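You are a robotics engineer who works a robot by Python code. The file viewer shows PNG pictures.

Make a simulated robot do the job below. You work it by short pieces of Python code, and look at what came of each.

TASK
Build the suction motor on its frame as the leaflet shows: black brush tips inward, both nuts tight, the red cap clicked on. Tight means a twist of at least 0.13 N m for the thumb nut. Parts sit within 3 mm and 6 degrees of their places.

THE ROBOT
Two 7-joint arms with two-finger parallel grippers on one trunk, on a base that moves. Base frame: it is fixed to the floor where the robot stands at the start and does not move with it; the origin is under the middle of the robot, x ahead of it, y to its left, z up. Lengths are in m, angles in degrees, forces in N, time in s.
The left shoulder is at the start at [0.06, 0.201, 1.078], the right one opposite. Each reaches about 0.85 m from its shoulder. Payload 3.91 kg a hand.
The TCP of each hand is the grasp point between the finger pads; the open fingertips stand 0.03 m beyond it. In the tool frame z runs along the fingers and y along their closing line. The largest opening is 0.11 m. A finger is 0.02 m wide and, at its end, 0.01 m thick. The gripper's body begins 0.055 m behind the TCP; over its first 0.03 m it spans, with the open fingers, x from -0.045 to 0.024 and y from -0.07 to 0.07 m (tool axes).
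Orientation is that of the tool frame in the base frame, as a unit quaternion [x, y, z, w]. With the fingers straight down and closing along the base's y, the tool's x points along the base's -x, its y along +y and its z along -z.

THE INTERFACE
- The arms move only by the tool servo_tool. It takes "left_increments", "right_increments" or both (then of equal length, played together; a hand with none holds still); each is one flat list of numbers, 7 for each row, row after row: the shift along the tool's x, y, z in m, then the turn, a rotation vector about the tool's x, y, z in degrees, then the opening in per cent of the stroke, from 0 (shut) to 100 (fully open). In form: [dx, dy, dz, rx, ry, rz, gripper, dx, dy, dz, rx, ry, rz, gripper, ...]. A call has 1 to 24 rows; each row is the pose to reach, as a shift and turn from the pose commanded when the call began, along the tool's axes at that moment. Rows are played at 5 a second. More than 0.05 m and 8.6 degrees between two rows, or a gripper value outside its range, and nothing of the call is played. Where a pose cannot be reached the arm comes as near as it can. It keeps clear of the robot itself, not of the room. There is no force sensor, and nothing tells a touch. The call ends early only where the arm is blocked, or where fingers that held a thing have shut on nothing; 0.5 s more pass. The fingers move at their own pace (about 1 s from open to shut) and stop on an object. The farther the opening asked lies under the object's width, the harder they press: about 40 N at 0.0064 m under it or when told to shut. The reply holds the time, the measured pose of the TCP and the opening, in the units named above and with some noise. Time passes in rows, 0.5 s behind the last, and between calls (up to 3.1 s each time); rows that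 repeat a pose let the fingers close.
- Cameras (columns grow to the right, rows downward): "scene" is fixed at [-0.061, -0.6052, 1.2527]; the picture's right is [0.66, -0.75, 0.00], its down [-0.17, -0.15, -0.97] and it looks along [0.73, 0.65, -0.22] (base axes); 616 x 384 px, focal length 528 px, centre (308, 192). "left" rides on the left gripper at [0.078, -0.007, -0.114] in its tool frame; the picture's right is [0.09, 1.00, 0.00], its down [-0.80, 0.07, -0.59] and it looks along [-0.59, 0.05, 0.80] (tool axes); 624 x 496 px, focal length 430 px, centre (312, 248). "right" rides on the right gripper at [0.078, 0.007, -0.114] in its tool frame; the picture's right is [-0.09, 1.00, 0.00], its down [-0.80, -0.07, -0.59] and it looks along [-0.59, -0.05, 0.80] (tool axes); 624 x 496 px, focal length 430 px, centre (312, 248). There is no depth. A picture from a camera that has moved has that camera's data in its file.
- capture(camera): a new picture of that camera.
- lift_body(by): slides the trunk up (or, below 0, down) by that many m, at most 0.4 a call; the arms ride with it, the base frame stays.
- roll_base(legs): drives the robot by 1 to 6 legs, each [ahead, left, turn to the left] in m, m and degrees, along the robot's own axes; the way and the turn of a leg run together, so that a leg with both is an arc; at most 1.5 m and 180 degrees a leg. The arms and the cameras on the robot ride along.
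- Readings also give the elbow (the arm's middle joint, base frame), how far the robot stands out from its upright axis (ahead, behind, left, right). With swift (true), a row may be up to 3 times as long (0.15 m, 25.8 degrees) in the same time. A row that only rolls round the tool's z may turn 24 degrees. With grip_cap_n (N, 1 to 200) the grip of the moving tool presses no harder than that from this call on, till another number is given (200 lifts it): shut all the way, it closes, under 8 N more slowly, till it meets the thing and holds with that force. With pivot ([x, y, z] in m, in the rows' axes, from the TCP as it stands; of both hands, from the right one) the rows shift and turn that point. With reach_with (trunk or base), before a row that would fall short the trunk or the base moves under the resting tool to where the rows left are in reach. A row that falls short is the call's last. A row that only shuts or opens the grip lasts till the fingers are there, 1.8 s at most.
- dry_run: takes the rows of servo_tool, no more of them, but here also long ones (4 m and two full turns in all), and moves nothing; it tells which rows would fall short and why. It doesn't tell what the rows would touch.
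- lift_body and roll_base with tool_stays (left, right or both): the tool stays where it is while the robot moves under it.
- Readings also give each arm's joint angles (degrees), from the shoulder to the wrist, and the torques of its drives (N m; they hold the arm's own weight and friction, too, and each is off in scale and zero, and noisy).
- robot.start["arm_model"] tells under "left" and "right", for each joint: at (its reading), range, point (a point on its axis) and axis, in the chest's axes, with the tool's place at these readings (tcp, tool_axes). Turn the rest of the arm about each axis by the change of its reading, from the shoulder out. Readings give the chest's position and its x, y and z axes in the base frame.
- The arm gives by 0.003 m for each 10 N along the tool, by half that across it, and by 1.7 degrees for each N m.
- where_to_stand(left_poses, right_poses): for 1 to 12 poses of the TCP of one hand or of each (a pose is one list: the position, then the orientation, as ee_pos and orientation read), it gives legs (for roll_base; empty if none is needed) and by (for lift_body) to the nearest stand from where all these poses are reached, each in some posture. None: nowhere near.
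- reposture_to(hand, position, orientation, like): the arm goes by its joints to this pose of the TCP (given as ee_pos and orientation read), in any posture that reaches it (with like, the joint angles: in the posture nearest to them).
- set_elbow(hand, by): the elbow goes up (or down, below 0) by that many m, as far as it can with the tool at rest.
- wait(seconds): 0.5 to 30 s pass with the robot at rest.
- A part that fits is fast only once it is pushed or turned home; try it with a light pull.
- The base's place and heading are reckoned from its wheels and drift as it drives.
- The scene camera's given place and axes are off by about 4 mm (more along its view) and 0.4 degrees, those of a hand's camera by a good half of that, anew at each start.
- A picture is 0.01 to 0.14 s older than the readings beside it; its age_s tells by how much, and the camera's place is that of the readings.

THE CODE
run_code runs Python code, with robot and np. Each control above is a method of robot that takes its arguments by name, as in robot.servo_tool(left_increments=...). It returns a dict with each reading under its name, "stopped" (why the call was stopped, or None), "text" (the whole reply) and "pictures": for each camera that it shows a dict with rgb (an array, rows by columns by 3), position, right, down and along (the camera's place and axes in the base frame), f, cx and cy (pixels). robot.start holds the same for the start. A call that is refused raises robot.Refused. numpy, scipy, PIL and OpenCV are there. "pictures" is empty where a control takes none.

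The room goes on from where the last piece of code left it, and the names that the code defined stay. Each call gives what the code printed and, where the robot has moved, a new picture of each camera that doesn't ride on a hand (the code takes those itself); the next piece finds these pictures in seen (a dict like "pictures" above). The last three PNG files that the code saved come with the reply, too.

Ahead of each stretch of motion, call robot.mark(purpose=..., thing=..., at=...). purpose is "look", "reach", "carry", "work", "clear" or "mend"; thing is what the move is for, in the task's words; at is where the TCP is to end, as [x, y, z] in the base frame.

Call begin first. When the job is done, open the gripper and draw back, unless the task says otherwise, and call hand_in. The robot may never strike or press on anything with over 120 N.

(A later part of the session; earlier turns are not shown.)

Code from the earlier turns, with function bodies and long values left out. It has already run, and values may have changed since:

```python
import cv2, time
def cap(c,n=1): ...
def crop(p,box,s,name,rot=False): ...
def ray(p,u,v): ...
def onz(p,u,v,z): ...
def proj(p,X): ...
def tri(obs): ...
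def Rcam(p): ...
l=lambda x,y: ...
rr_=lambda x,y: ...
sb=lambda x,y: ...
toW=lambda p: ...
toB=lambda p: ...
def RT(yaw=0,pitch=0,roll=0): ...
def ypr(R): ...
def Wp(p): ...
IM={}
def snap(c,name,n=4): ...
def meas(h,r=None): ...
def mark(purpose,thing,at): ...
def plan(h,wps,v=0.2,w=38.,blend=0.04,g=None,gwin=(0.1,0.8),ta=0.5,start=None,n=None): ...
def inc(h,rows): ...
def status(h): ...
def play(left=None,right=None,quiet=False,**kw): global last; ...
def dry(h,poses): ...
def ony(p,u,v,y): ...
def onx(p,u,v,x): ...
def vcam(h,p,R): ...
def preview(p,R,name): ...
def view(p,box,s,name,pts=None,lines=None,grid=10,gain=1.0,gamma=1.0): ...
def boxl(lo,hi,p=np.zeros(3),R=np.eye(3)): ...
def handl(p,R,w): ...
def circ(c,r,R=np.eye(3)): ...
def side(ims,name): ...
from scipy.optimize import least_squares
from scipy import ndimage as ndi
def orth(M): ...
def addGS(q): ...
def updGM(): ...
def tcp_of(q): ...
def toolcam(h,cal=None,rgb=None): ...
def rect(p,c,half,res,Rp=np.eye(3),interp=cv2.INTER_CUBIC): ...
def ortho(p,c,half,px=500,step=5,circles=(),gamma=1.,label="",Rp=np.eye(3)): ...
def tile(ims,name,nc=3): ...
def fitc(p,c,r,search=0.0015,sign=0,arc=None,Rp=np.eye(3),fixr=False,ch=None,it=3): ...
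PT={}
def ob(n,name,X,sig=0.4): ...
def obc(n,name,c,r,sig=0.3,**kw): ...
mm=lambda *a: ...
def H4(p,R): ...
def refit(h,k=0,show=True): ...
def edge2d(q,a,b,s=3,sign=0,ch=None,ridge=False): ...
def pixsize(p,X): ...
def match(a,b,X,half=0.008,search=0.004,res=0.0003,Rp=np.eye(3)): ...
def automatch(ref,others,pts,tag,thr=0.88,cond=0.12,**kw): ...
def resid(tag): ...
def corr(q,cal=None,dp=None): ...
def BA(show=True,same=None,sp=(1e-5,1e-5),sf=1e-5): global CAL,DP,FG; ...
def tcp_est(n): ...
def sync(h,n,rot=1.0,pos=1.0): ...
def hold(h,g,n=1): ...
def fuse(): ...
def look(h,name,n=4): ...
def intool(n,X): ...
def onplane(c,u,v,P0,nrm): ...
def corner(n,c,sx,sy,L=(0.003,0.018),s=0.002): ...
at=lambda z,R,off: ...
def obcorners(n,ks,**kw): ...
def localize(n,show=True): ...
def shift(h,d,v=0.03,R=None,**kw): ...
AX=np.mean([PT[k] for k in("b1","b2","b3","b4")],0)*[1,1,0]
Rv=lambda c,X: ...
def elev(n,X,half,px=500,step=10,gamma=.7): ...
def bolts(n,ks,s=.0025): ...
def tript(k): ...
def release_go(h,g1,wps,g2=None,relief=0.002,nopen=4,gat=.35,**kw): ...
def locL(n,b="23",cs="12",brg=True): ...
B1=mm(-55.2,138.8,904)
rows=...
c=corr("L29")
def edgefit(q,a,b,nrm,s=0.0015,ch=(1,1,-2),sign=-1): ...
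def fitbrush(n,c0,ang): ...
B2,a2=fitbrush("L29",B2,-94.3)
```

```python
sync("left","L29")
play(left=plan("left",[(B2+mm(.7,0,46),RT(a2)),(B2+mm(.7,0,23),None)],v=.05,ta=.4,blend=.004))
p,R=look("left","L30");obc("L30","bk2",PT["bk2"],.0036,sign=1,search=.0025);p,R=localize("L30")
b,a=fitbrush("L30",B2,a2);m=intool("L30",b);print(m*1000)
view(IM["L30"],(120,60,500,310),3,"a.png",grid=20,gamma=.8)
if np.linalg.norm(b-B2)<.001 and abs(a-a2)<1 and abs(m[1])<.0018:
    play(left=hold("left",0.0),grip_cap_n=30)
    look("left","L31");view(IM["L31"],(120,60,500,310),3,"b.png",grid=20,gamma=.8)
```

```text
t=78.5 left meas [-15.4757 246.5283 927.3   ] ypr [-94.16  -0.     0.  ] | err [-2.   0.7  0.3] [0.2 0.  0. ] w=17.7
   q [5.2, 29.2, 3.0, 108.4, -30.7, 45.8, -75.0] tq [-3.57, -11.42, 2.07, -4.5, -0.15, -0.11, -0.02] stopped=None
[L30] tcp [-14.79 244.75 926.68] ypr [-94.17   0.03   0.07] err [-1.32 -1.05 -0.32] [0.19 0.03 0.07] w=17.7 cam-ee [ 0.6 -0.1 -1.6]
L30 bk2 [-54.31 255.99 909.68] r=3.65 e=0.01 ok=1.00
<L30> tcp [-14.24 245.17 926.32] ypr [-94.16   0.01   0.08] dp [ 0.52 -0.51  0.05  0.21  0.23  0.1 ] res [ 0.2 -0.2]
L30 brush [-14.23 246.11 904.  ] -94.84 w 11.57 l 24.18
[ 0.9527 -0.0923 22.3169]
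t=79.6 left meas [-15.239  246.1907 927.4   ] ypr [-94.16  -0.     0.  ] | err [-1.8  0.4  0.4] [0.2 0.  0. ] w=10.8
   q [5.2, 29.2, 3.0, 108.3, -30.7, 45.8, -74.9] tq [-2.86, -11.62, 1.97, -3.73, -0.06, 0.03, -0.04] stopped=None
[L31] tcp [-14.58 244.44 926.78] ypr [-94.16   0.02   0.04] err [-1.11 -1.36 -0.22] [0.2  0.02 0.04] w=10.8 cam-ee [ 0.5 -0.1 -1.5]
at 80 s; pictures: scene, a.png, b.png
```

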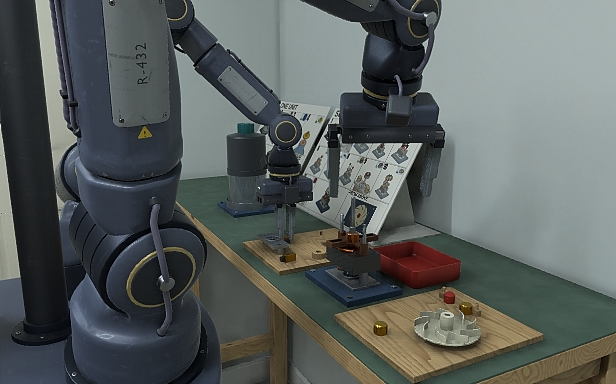

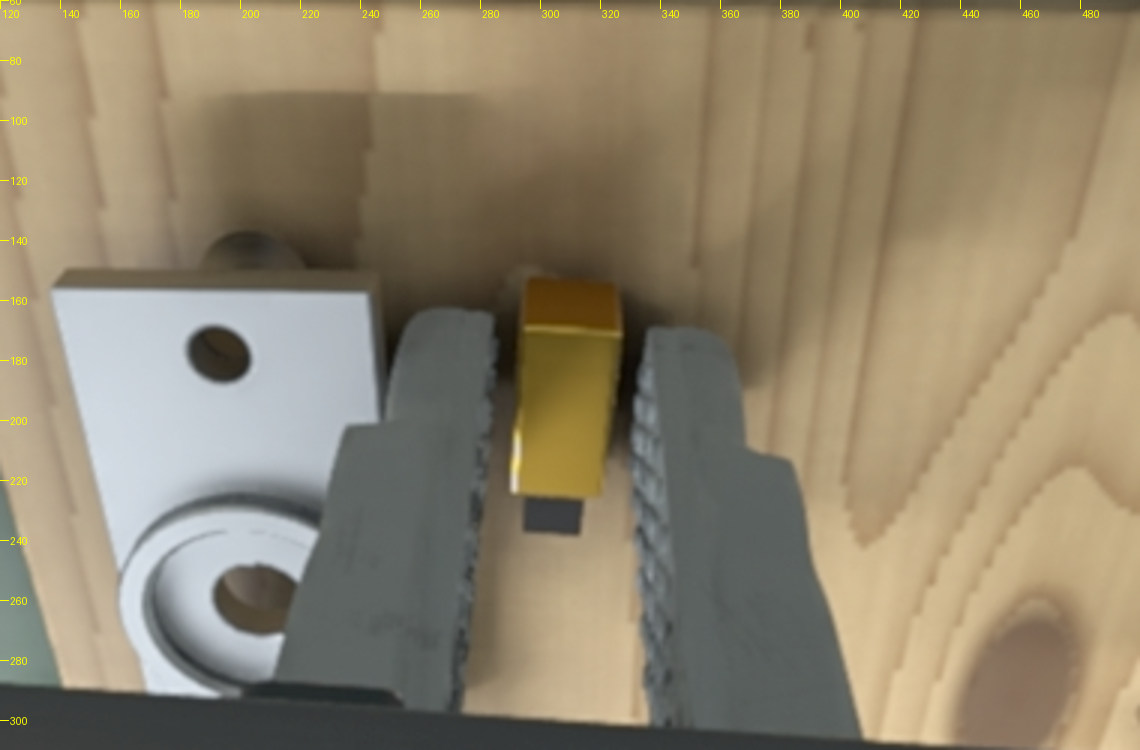

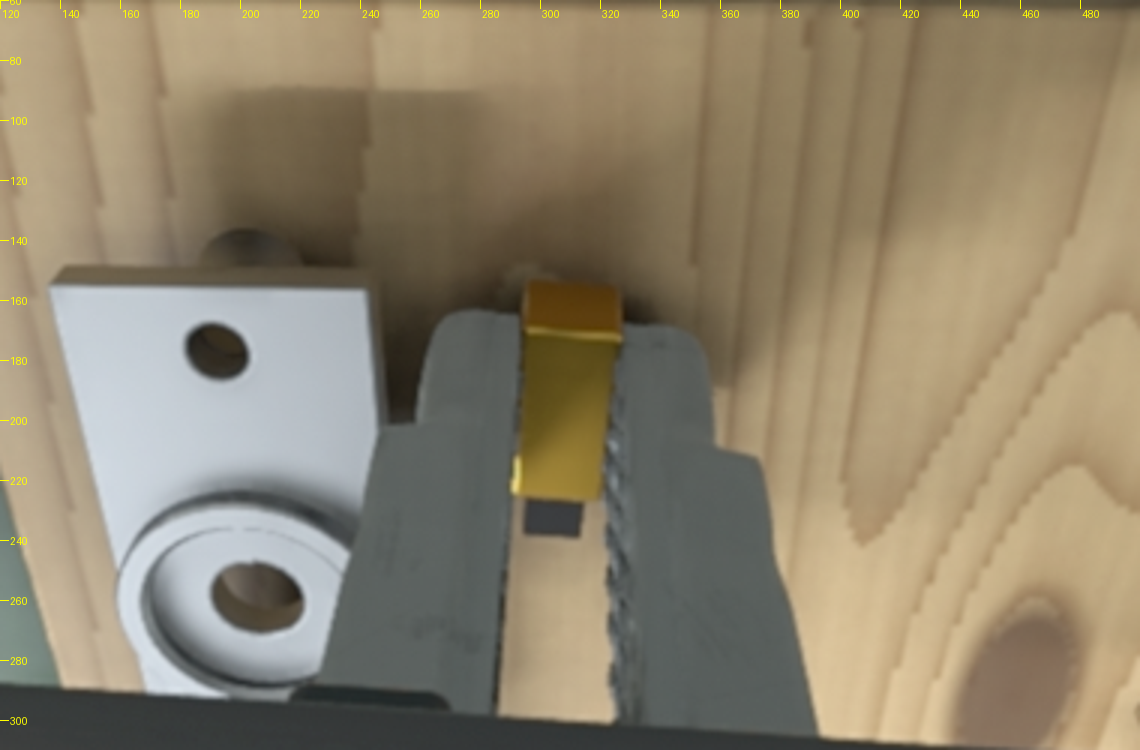

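```python
mark("carry","first brush",mm(-29,.7,996))
play(left=plan("left",[(B2+mm(.7,0,62),None,.1),(mm(-30,205,1045),RT(-55)),(mm(-48,0.7,1045),RT(0),.18),(mm(-32,.7,1022),None,.08),(mm(-32,.7,1006),None,.04)],blend=[.01,.06,.03,.008]))
look("left","L32");look("right","R32");bolts("R32","123");localize("R32",0)
p,R=locL("L32",b="12",brg=False)
view(IM["L32"],(100,0,520,310),3.4,"a.png",grid=20,gamma=.8)
tile([ortho(corr("L32"),mm(-25,.7,964.5),(.03,.025),700,5,gamma=.7),elev("R32",mm(-25,.7,970),(.03,.03),800)],"b.png")
```

```text
t=84.3 left meas [ -33.5498    0.6179 1003.9   ] ypr [-0.09 -0.07 -0.25] | err [-1.5 -0.1 -2.1] [-0.09 -0.07 -0.25] w=10.8
   q [-35.1, 36.7, -1.6, 97.0, -18.2, 58.8, 44.4] tq [-3.07, -11.64, 1.72, -6.24, -0.03, -0.03, -0.07] stopped=None
[L32] tcp [ -33.12   -1.15 1005.35] ypr [-0.08  0.02 -0.2 ] err [-1.12 -1.85 -0.65] [-0.08  0.02 -0.2 ] w=10.8 cam-ee [ 0.  -0.1  2.5]
[R32] tcp [ -79.66 -191.49 1120.71] ypr [65.   19.65  0.07] err [ 0.34 -1.49  0.71] [ 0.   -0.35  0.07] w=109.6 cam-ee [-0.  -1.   0.7]
R32 b1 [-43.13 -64.74 894.47] r=4.54 e=0.14 ok=1.00
R32 b2 [-43.06  62.85 894.49] r=4.60 e=0.09 ok=1.00
R32 b3 [ 44.99 -64.79 894.48] r=4.59 e=0.11 ok=1.00
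L32 b1 [-43.8  -63.31 894.47] r=4.58 e=0.14 ok=1.00
L32 b2 [-43.79  64.6  894.49] r=4.63 e=0.17 ok=1.00
L32 p1 [-1.  -0.3  0. ]
L32 p2 [-0.9 -0.1  0. ]
<L32> tcp [ -32.14   -1.08 1005.43] ypr [-0.08  0.05 -0.2 ] dp [-0.01  0.76  0.52 -0.57 -0.05  0.07] res [-0.1  0.3 -0.4  0.8  0.7 -0.2 -0.  -0.5]
at 84 s; pictures: scene, a.png, b.png
```

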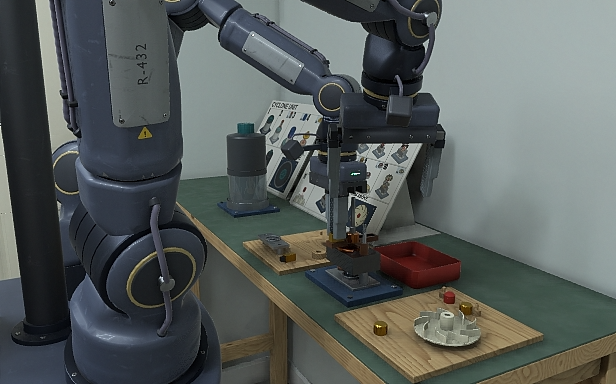

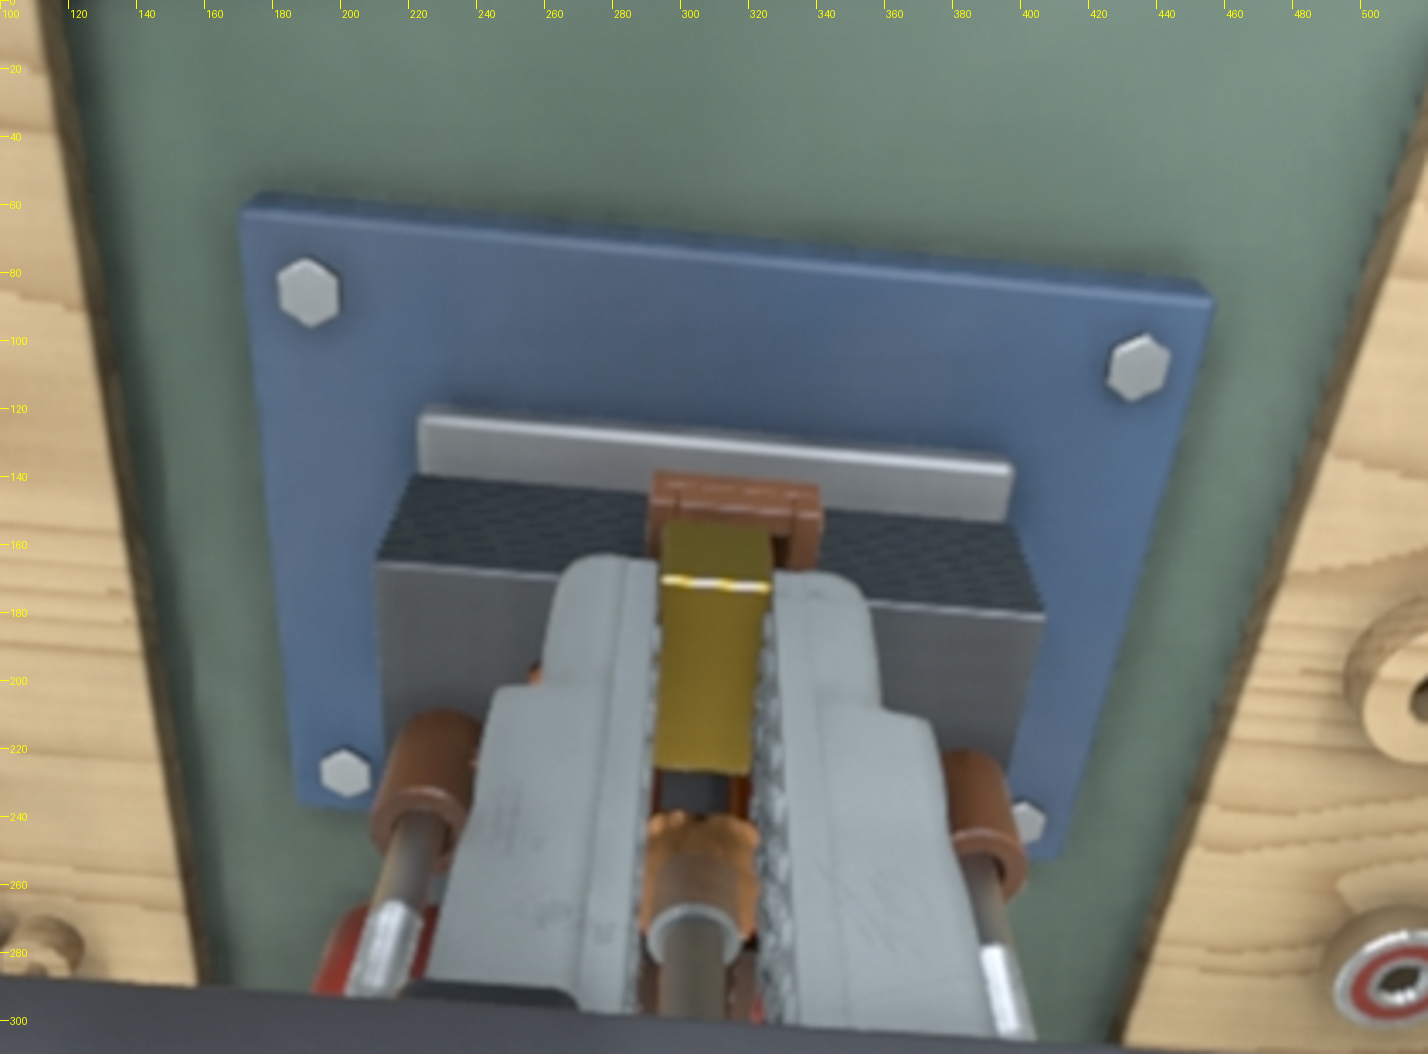

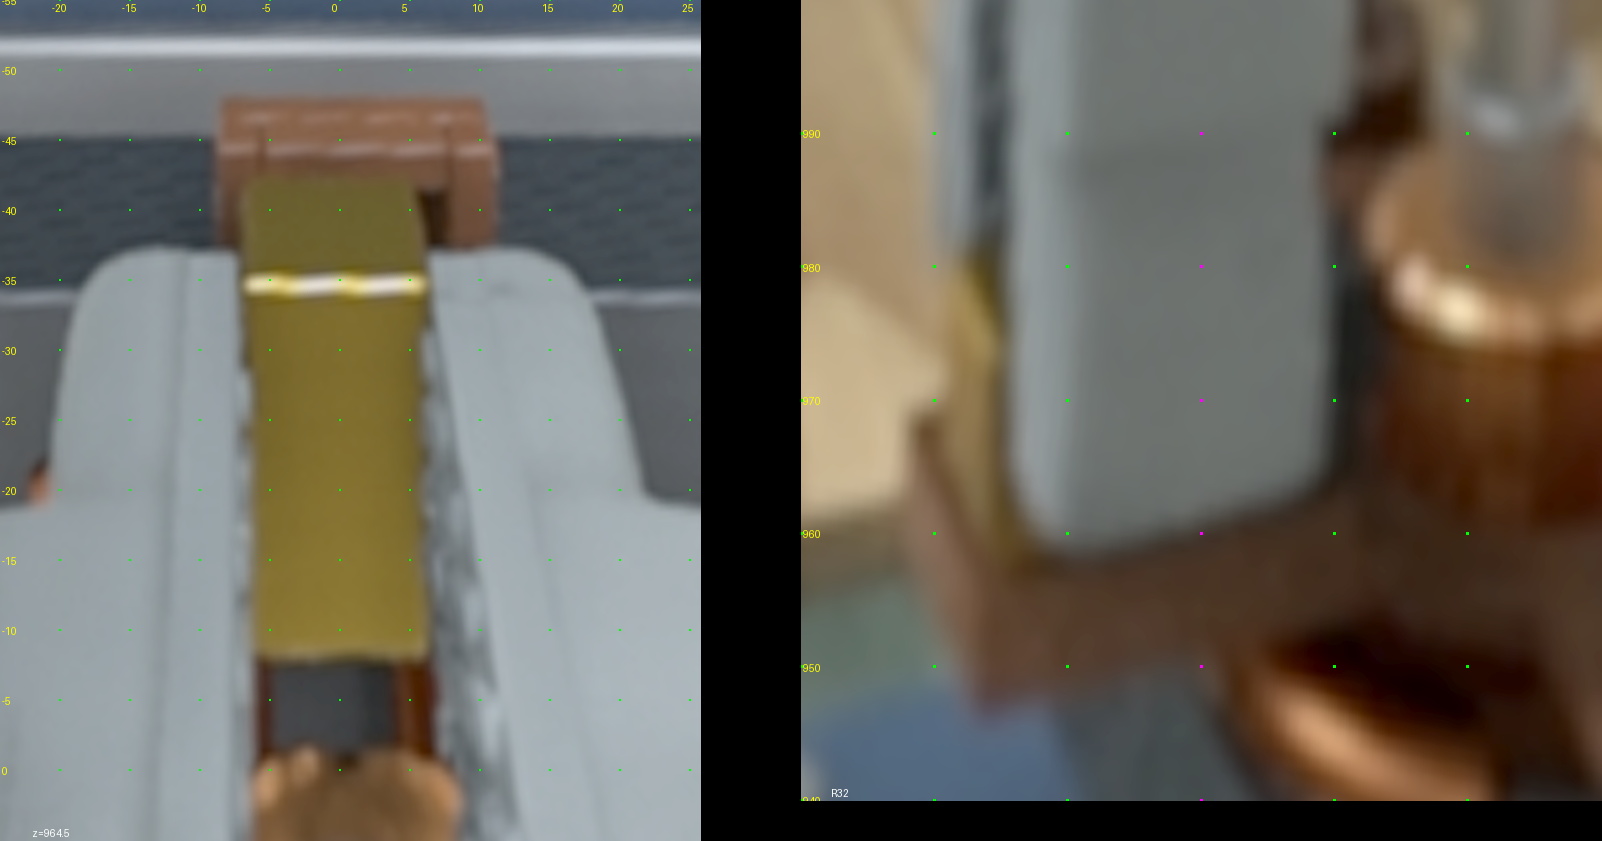

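```python
shift("left",mm(3.4,2.1,-2.6),v=.01)
look("left","L33");p,R=locL("L33",b="123",brg=False)
tile([ortho(corr("L33"),mm(-25,.7,964.5),(.03,.025),700,5,gamma=.7),ortho(corr("L33"),mm(-25,.7,p[2]*1000-36.3),(.03,.025),700,5,gamma=.7)],"b.png")
```

```text
t=85.1 left meas [ -31.1159    0.6953 1004.3   ] ypr [-0.09 -0.07 -0.25] | err [-2.5 -2.1  0.9] [-0.09 -0.07 -0.25] w=10.8
   q [-34.7, 37.0, -1.7, 96.8, -18.2, 58.6, 44.1] tq [-2.06, -11.4, 1.29, -5.67, -0.2, -0.1, -0.07] stopped=None
[L33] tcp [ -30.71   -0.69 1004.21] ypr [-0.11 -0.05 -0.23] err [-2.11 -3.49  0.81] [-0.11 -0.05 -0.23] w=10.8 cam-ee [-0.   0.6 -0.6]
L33 b1 [-44.04 -63.87 894.47] r=4.57 e=0.11 ok=1.00
L33 b2 [-43.93  64.15 894.49] r=4.62 e=0.15 ok=1.00
L33 b3 [ 43.86 -63.81 894.48] r=4.66 e=0.10 ok=1.00
L33 p1 [-1.3 -0.8  0. ]
L33 p2 [-1.1 -0.5  0. ]
<L33> tcp [ -29.52   -0.17 1004.29] ypr [-0.1  -0.01 -0.22] dp [ 0.38  0.93  0.66 -0.74  0.22  0.02] res [ 0.4  0.3 -0.4  0.5 -0.5  0.3  1.1  0.1 -0.1 -0.8]
at 85 s; pictures: scene, b.png
```

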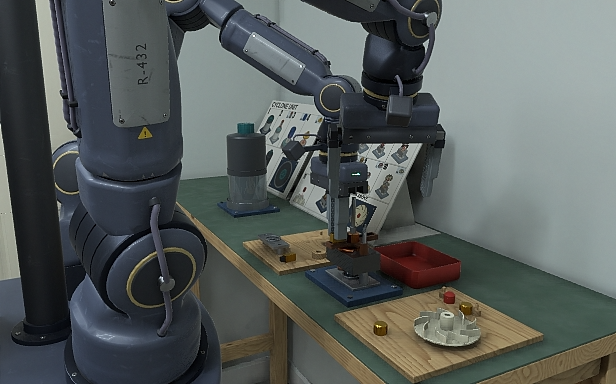

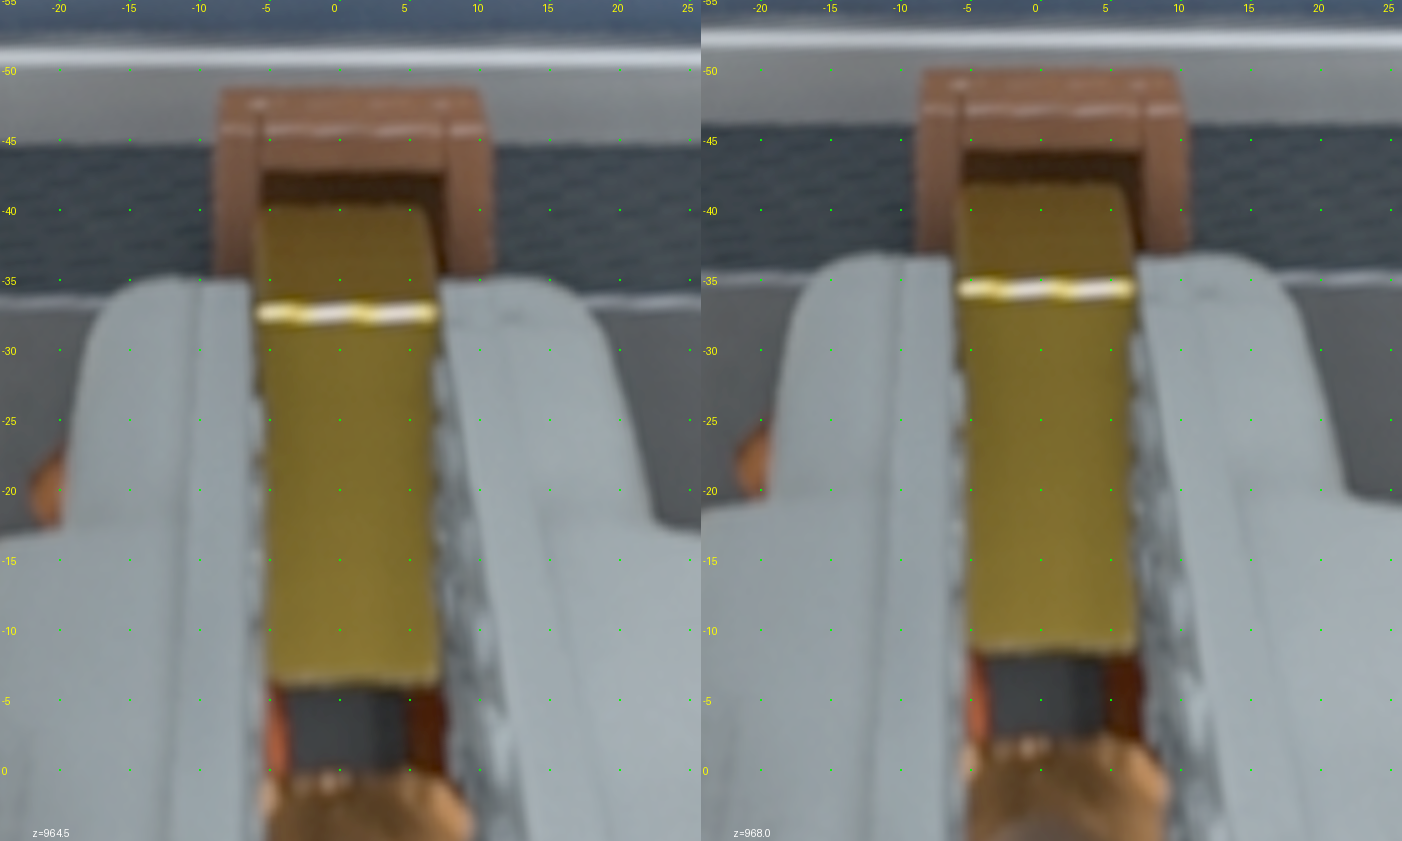

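```python
shift("left",mm(0,1.1,0.8),v=.01)
look("left","L34");p,R=locL("L34",b="123",brg=False);snap("scene","S34")
tile([ortho(corr(n),mm(-30,.7,967.5),(.025,.018),500,5,gamma=.7) for n in("L32","L33","L34")],"b.png")
```

```text
t=85.8 left meas [ -28.9894    2.6898 1003.3   ] ypr [-0.09 -0.07 -0.25] | err [-0.4 -1.2 -0.9] [-0.09 -0.07 -0.25] w=10.8
   q [-34.5, 37.0, -1.7, 96.8, -18.3, 58.6, 43.8] tq [-3.56, -12.07, 1.53, -5.69, -0.15, 0.01, 0.0] stopped=None
[L34] tcp [ -28.87    1.64 1003.57] ypr [-0.09 -0.01 -0.2 ] err [-0.27 -2.26 -0.63] [-0.09 -0.01 -0.2 ] w=10.8 cam-ee [-0.6  1.2  0.1]
L34 b1 [-43.46 -63.42 894.47] r=4.57 e=0.11 ok=1.00
L34 b2 [-43.34  64.62 894.49] r=4.59 e=0.15 ok=1.00
L34 b3 [ 44.51 -63.36 894.48] r=4.73 e=0.15 ok=1.00
L34 p1 [-0.7 -0.4  0. ]
L34 p2 [-0.5 -0.1  0. ]
<L34> tcp [ -28.21    1.75 1003.55] ypr [-0.09  0.02 -0.2 ] dp [ 0.06  0.47  0.41 -0.46 -0.03 -0.02] res [ 0.2  0.3 -0.4  0.4 -0.6  0.2  1.  -0.   0.  -0.8]
at 86 s; pictures: scene, b.png
```

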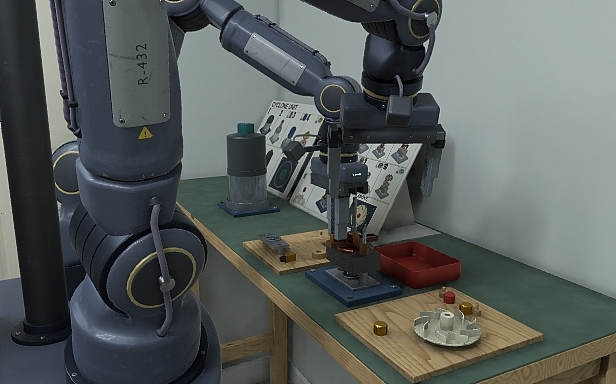

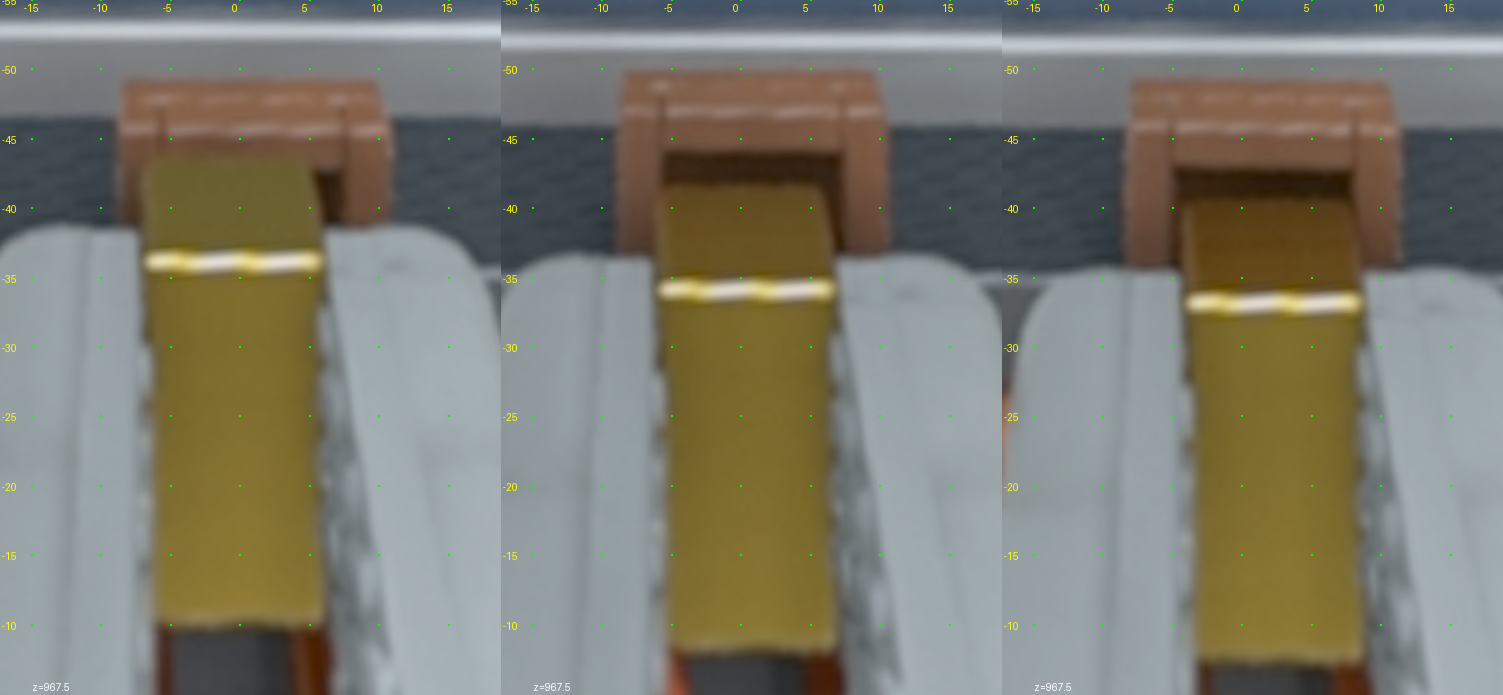

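```python
shift("left",mm(-1.0,-1.4,-6.6),v=.012)
look("left","L35");p,R=locL("L35",b="123",brg=False);look("right","R35");bolts("R35","123");localize("R35",0)
tile([ortho(corr("L35"),mm(-20,.7,967.5),(.035,.025),600,5,gamma=.7),view(IM["R35"],(270,170,400,280),7,None,gamma=.7)],"b.png")
```

```text
t=86.9 left meas [-31.495    2.7991 998.3   ] ypr [-0.09  0.02 -0.11] | err [-1.9  0.3  0.7] [-0.09  0.02 -0.11] w=10.8
   q [-34.6, 37.4, -1.8, 97.1, -18.5, 57.8, 44.2] tq [-3.78, -9.92, 1.77, -4.96, 0.1, -0.43, -0.03] stopped=None
[L35] tcp [-30.12   0.81 998.52] ypr [ 0.    0.09 -0.23] err [-0.52 -1.69  0.92] [ 0.    0.09 -0.23] w=10.8 cam-ee [ 1.8 -0.6  0. ]
L35 b1 [-43.81 -63.39 894.47] r=4.57 e=0.12 ok=1.00
L35 b2 [-43.94  64.35 894.49] r=4.57 e=0.16 ok=1.00
L35 b3 [ 43.93 -63.26 894.48] r=4.67 e=0.14 ok=1.00
L35 p1 [-1.1 -0.3  0. ]
L35 p2 [-1.1 -0.3  0. ]
<L35> tcp [-29.14   0.97 998.93] ypr [-0.01  0.12 -0.22] dp [ 0.09  0.94  0.26 -0.64 -0.12  0.31] res [ 0.2 -0.  -0.2  1.1 -0.7  0.1  0.6 -0.1  0.3 -0.5]
[R35] tcp [ -79.77 -191.34 1120.82] ypr [65.01 19.65  0.06] err [ 0.23 -1.34  0.82] [ 0.01 -0.35  0.06] w=109.6 cam-ee [ 0.1 -1.   0.6]
R35 b1 [-43.26 -64.69 894.47] r=4.57 e=0.10 ok=1.00
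R35 b2 [-42.73  62.97 894.49] r=4.50 e=0.10 ok=1.00
R35 b3 [ 44.74 -64.8  894.48] r=4.80 e=0.14 ok=1.00
at 87 s; pictures: scene, b.png
```

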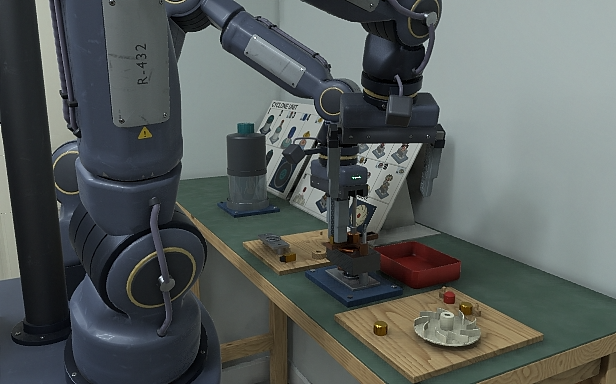

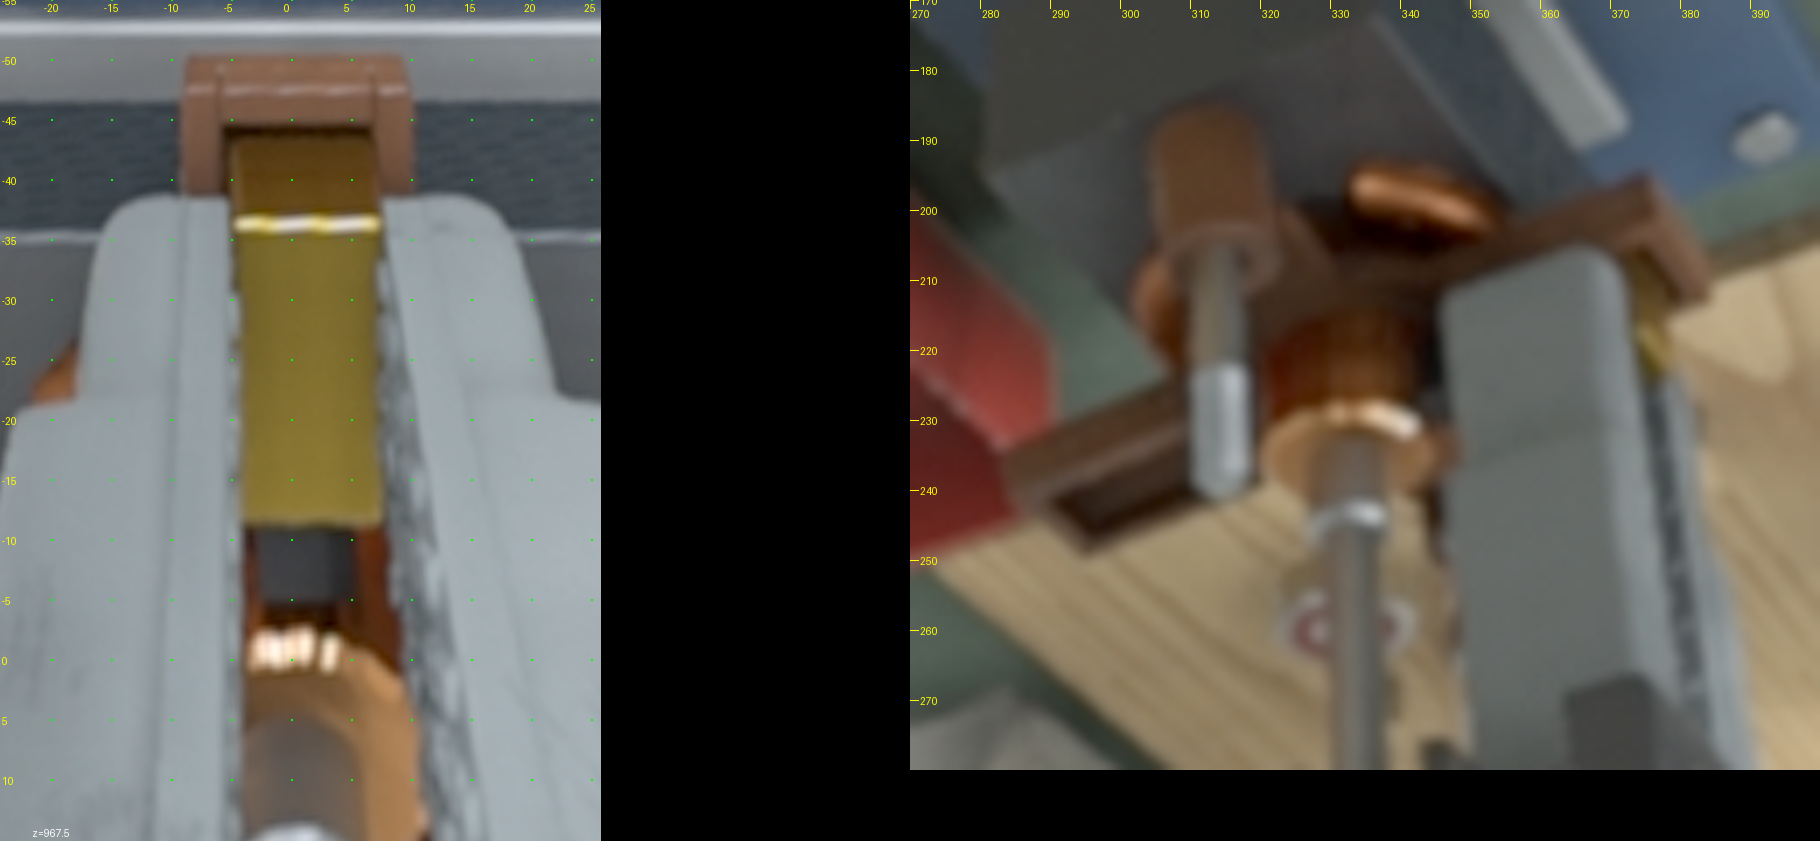

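```python
mark("reach","second brush",B1+mm(0,0,23))
rows=release_go("left",.028,[(mm(-31,1,1040),None,.1),(mm(-52,125,1030),RT(7)),(B1+mm(0,0,52),RT(8.6),.14)],blend=[.02,.05],nopen=3,relief=.0025)
print(len(rows));play(left=rows,grip_cap_n=200)
look("left","L36");look("right","R36");bolts("R36","123");localize("R36",0)
view(IM["L36"],(0,0,624,330),2.4,"a.png",grid=20,gamma=.8)
view(IM["R36"],(270,170,400,280),7,"b.png",gamma=.7)
```

```text
13
t=89.8 left meas [-55.7958 137.5399 954.3   ] ypr [ 8.71 -0.    0.  ] | err [-0.6 -1.3 -1.7] [0.11 0.   0.  ] w=28.1
   q [-23.1, 27.4, -9.2, 115.1, -21.8, 45.0, 39.6] tq [-2.8, -9.82, 1.44, -4.85, -0.11, -0.07, -0.07] stopped=None
[L36] tcp [-56.17 136.15 955.25] ypr [8.72 0.06 0.04] err [-0.97 -2.65 -0.75] [0.12 0.06 0.04] w=28.1 cam-ee [-1.6  0.5  1.4]
[R36] tcp [ -79.62 -191.1  1120.76] ypr [65.01 19.64  0.06] err [ 0.38 -1.1   0.76] [ 0.01 -0.36  0.06] w=109.6 cam-ee [-0.1 -1.   0.5]
R36 b1 [-43.11 -64.61 894.47] r=4.54 e=0.15 ok=1.00
R36 b2 [-42.7   63.01 894.49] r=4.52 e=0.11 ok=1.00
R36 b3 [ 45.08 -64.68 894.48] r=4.64 e=0.10 ok=1.00
at 90 s; pictures: scene, a.png, b.png
```

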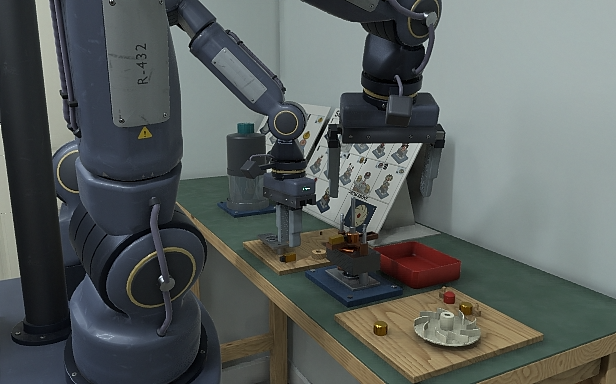

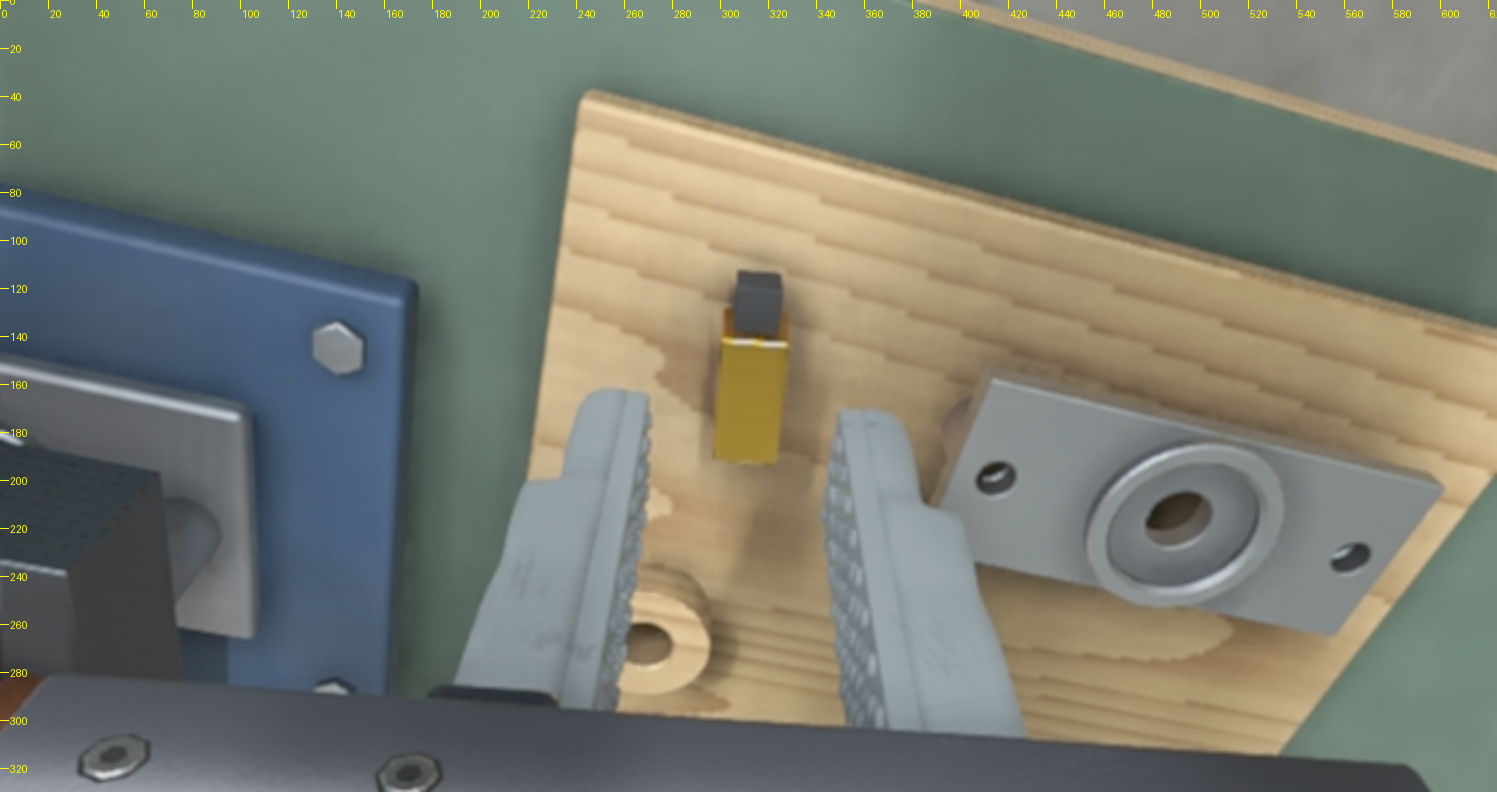

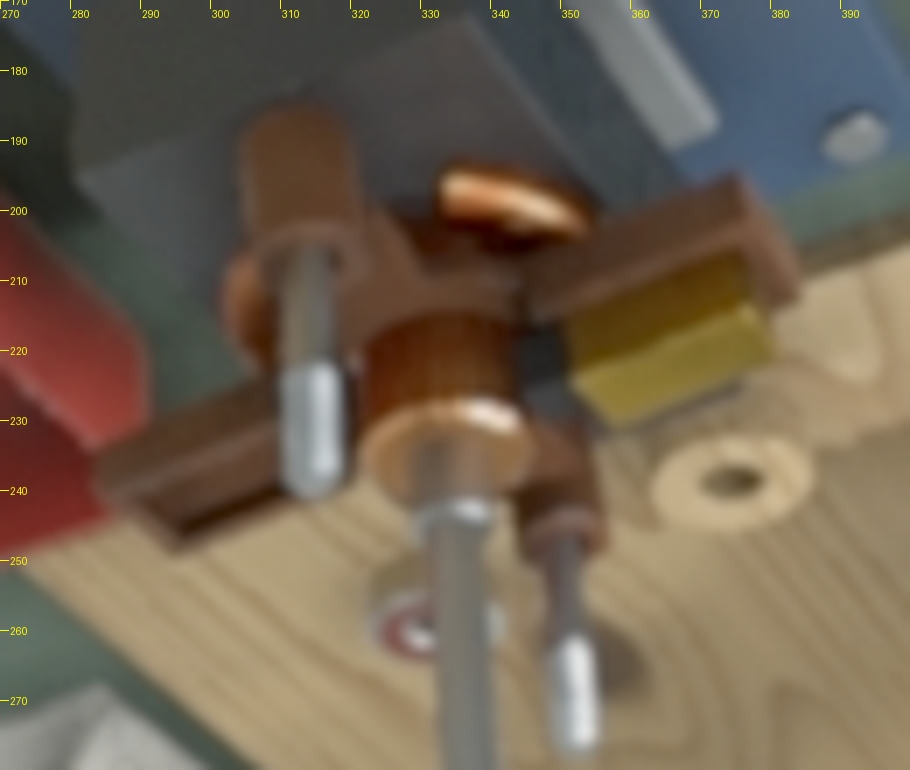

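```python
bolts("L36","2");obcorners("L36","2",L=(.002,.008),s=.0025)
for k in("bk1","bk2"):obc("L36",k,PT[k],.0036,sign=1,search=.002,sig=.5)
p,R=localize("L36")
B1,a1=fitbrush("L36",B1,188.6)
sync("left","L36")
play(left=plan("left",[(B1+mm(0,0,46),RT(a1-180)),(B1+mm(0,0,23.8),None)],v=.05,ta=.4,blend=.004))
p,R=look("left","L37");bolts("L37","2");obcorners("L37","2",L=(.002,.008),s=.0025);obc("L37","bk2",PT["bk2"],.0036,sign=1,search=.002,sig=.5);p,R=localize("L37")
b,a=fitbrush("L37",B1,a1);m=intool("L37",b);print(m*1000)
view(IM["L37"],(120,60,500,310),3,"a.png",grid=20,gamma=.8)
if np.linalg.norm(b-B1)<.001 and abs(a-a1)<1.5 and abs(m[1])<.0018:
    play(left=hold("left",0.0),grip_cap_n=30)
    look("left","L38");view(IM["L38"],(120,60,500,310),3,"b.png",grid=20,gamma=.8)
    bolts("L38","2");obcorners("L38","2",L=(.002,.008),s=.0025);obc("L38","bk2",PT["bk2"],.0036,sign=1,search=.002,sig=.5);p,R=localize("L38")
    b,a=fitbrush("L38",B1,a1);print(intool("L38",b)*1000)
```

```text
L36 b2 [-43.77  64.29 894.49] r=4.57 e=0.12 ok=1.00
L36 p2 [-1.1 -0.3  0. ]
L36 bk1 [-54.6  184.25 909.69] r=3.49 e=0.08 ok=1.00
L36 bk2 [-54.59 256.23 909.68] r=3.51 e=0.10 ok=0.93
<L36> tcp [-55.16 136.5  955.36] ypr [8.74 0.09 0.04] dp [ 0.08  0.86  0.55 -0.46  0.12 -0.28] res [ 0.3  0.7 -0.  -0.1 -0.3  0.2 -0.  -0.4]
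L36 brush [-53.96 138.77 904.  ] 189.17 w 11.63 l 22.53
t=91.1 left meas [-55.3272 140.5048 927.3   ] ypr [9.18 0.22 0.14] | err [-1.4  1.7 -0.5] [0.01 0.22 0.14] w=28.1
   q [-22.0, 31.0, -10.2, 116.1, -22.7, 40.0, 40.2] tq [-2.99, -9.9, 1.55, -4.79, -0.02, -0.02, -0.03] stopped=None
[L37] tcp [-54.74 138.77 927.87] ypr [9.23 0.07 0.13] err [-0.78  0.    0.07] [0.06 0.07 0.13] w=28.1 cam-ee [ 0.3 -0.1  0.6]
L37 b2 [-43.73  64.45 894.49] r=4.56 e=0.11 ok=1.00
L37 p2 [-1.2  0.1  0. ]
L37 bk2 [-54.38 256.19 909.68] r=3.48 e=0.12 ok=1.00
<L37> tcp [-53.94 139.02 928.21] ypr [9.26 0.09 0.11] dp [ 0.05  0.82  0.23 -0.35 -0.01 -0.67] res [ 0.8  0.9 -1.   0.1 -0.  -0.7]
L37 brush [-54.71 138.5  904.  ] 189.0 w 11.61 l 24.03
[ 0.8745 -0.4319 24.2058]
t=92.7 left meas [-55.3272 140.5048 927.3   ] ypr [ 9.41 -0.14  0.22] | err [-1.4  1.7 -0.5] [ 0.24 -0.14  0.22] w=10.9
   q [-22.0, 31.1, -10.1, 115.9, -22.7, 40.3, 40.2] tq [-3.45, -10.28, 1.25, -4.09, -0.11, -0.03, -0.01] stopped=None
[L38] tcp [-55.59 138.71 928.03] ypr [ 9.37 -0.16  0.17] err [-1.63 -0.06  0.23] [ 0.2  -0.16  0.17] w=10.9 cam-ee [-1.3 -0.3  0.9]
L38 b2 [-44.32  64.33 894.49] r=4.54 e=0.13 ok=1.00
L38 p2 [-1.7  0.   0. ]
L38 bk2 [-55.43 256.13 909.68] r=3.46 e=0.09 ok=1.00
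<L38> tcp [-54.03 139.   928.28] ypr [ 9.36 -0.14  0.16] dp [-0.08  1.35  0.74 -0.48 -0.19  0.09] res [ 1.   0.7 -0.9 -0.4 -0.5  0.2]
L38 brush [-54.35 139.24 904.  ] 189.73 w 10.71 l 22.62
[ 0.2195  0.2192 24.2809]
at 93 s; pictures: scene, a.png, b.png
```

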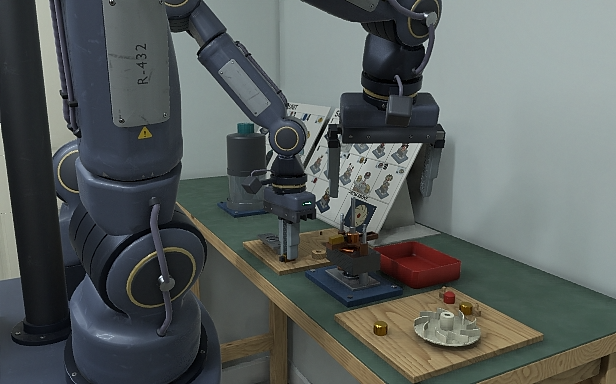

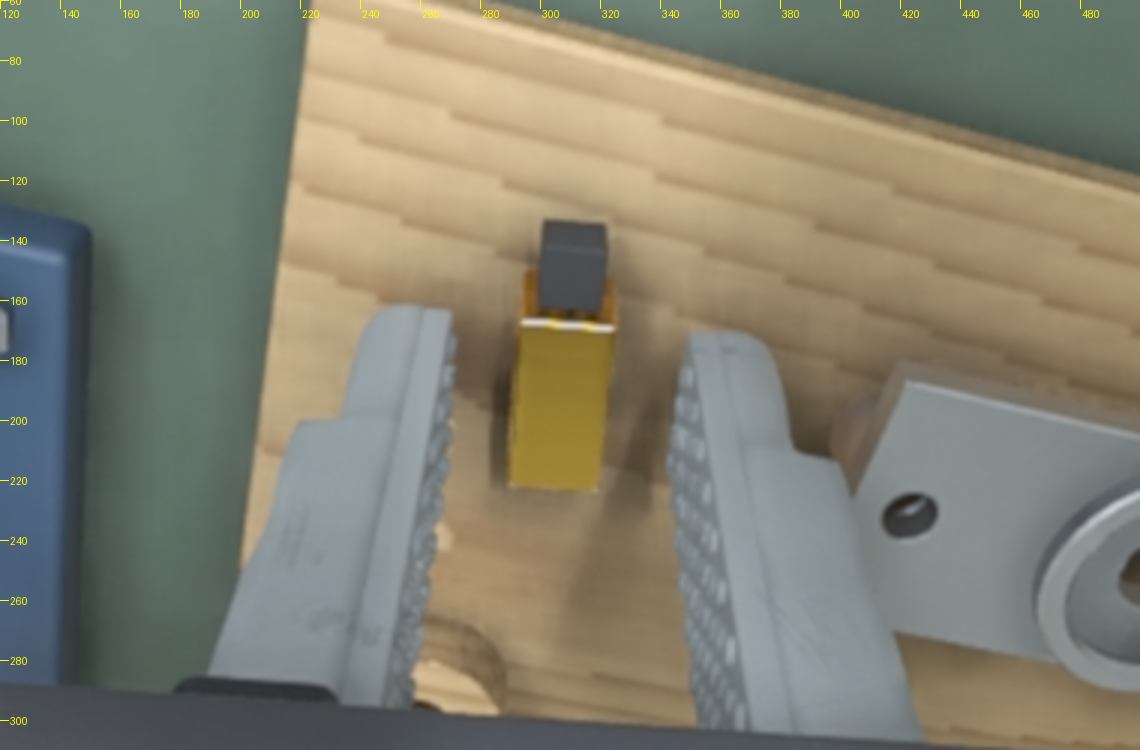

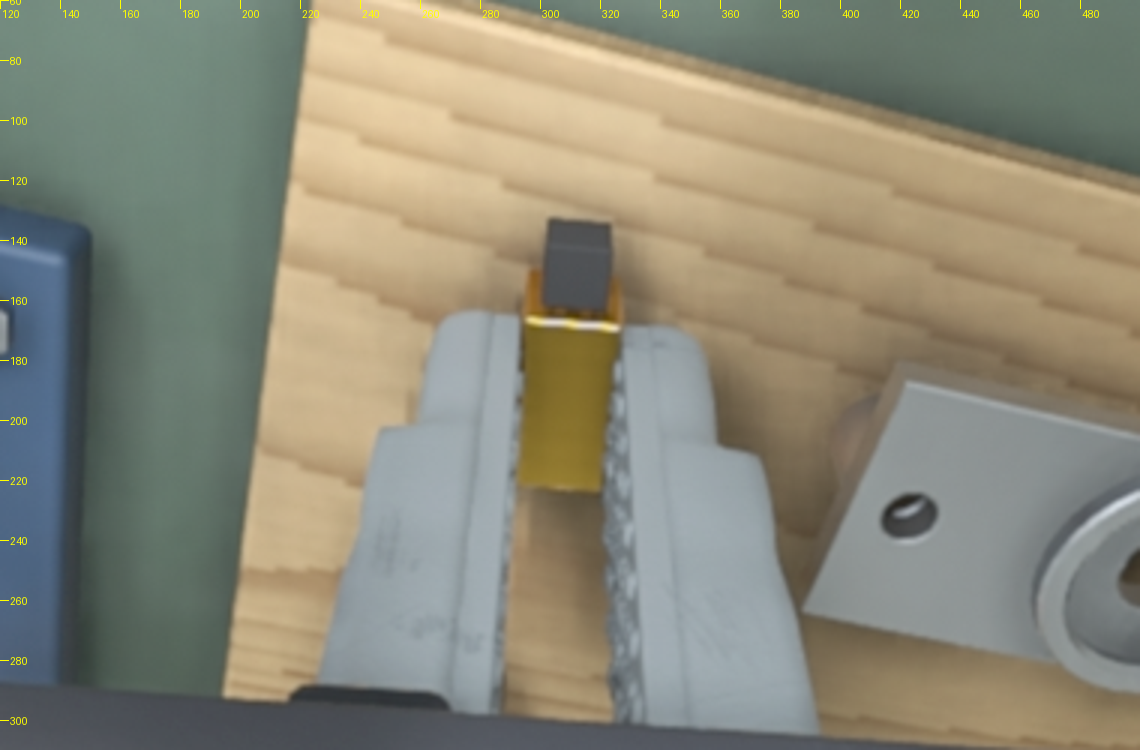

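```python
mark("carry","second brush",mm(33,.7,1002))
play(left=plan("left",[(B1+mm(0,0,62),None,.1),(mm(-20,130,1035),RT(5)),(mm(56,75,1048),RT(0)),(mm(50,.7,1045),None,.14),(mm(35.5,.7,1030),None,.08),(mm(35.5,.7,1013),None,.04)],blend=[.01,.05,.04,.02,.008]))
look("left","L39");look("right","R39");bolts("R39","123");localize("R39",0);snap("scene","S39")
view(IM["L39"],(0,0,624,330),2.4,"a.png",grid=20,gamma=.8)
tile([view(IM["R39"],(270,170,400,290),6.5,None,gamma=.7),view(IM["S39"],(320,200,400,280),9,None,gamma=.7)],"b.png")
```

```text
t=96.2 left meas [  34.0042    2.6629 1012.7   ] ypr [-0.2   0.13 -0.09] | err [-1.5  2.  -0.3] [-0.2   0.13 -0.09] w=10.9
   q [-31.5, 43.3, -2.9, 82.5, -17.0, 65.0, 37.4] tq [-4.1, -14.06, 1.77, -6.67, -0.02, 0.07, -0.03] stopped=None
[L39] tcp [  34.63    1.57 1013.84] ypr [-0.1   0.12 -0.07] err [-0.87  0.87  0.84] [-0.1   0.12 -0.07] w=10.9 cam-ee [0.5 1.1 1.6]
[R39] tcp [ -79.67 -191.54 1120.69] ypr [65.   19.65  0.07] err [ 0.33 -1.54  0.69] [ 0.   -0.35  0.07] w=109.6 cam-ee [-0.1 -0.9  0.5]
R39 b1 [-43.1  -64.77 894.47] r=4.60 e=0.20 ok=1.00
R39 b2 [-43.04  62.8  894.49] r=4.62 e=0.09 ok=1.00
R39 b3 [ 44.95 -64.85 894.48] r=4.67 e=0.16 ok=1.00
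at 96 s; pictures: scene, a.png, b.png
```

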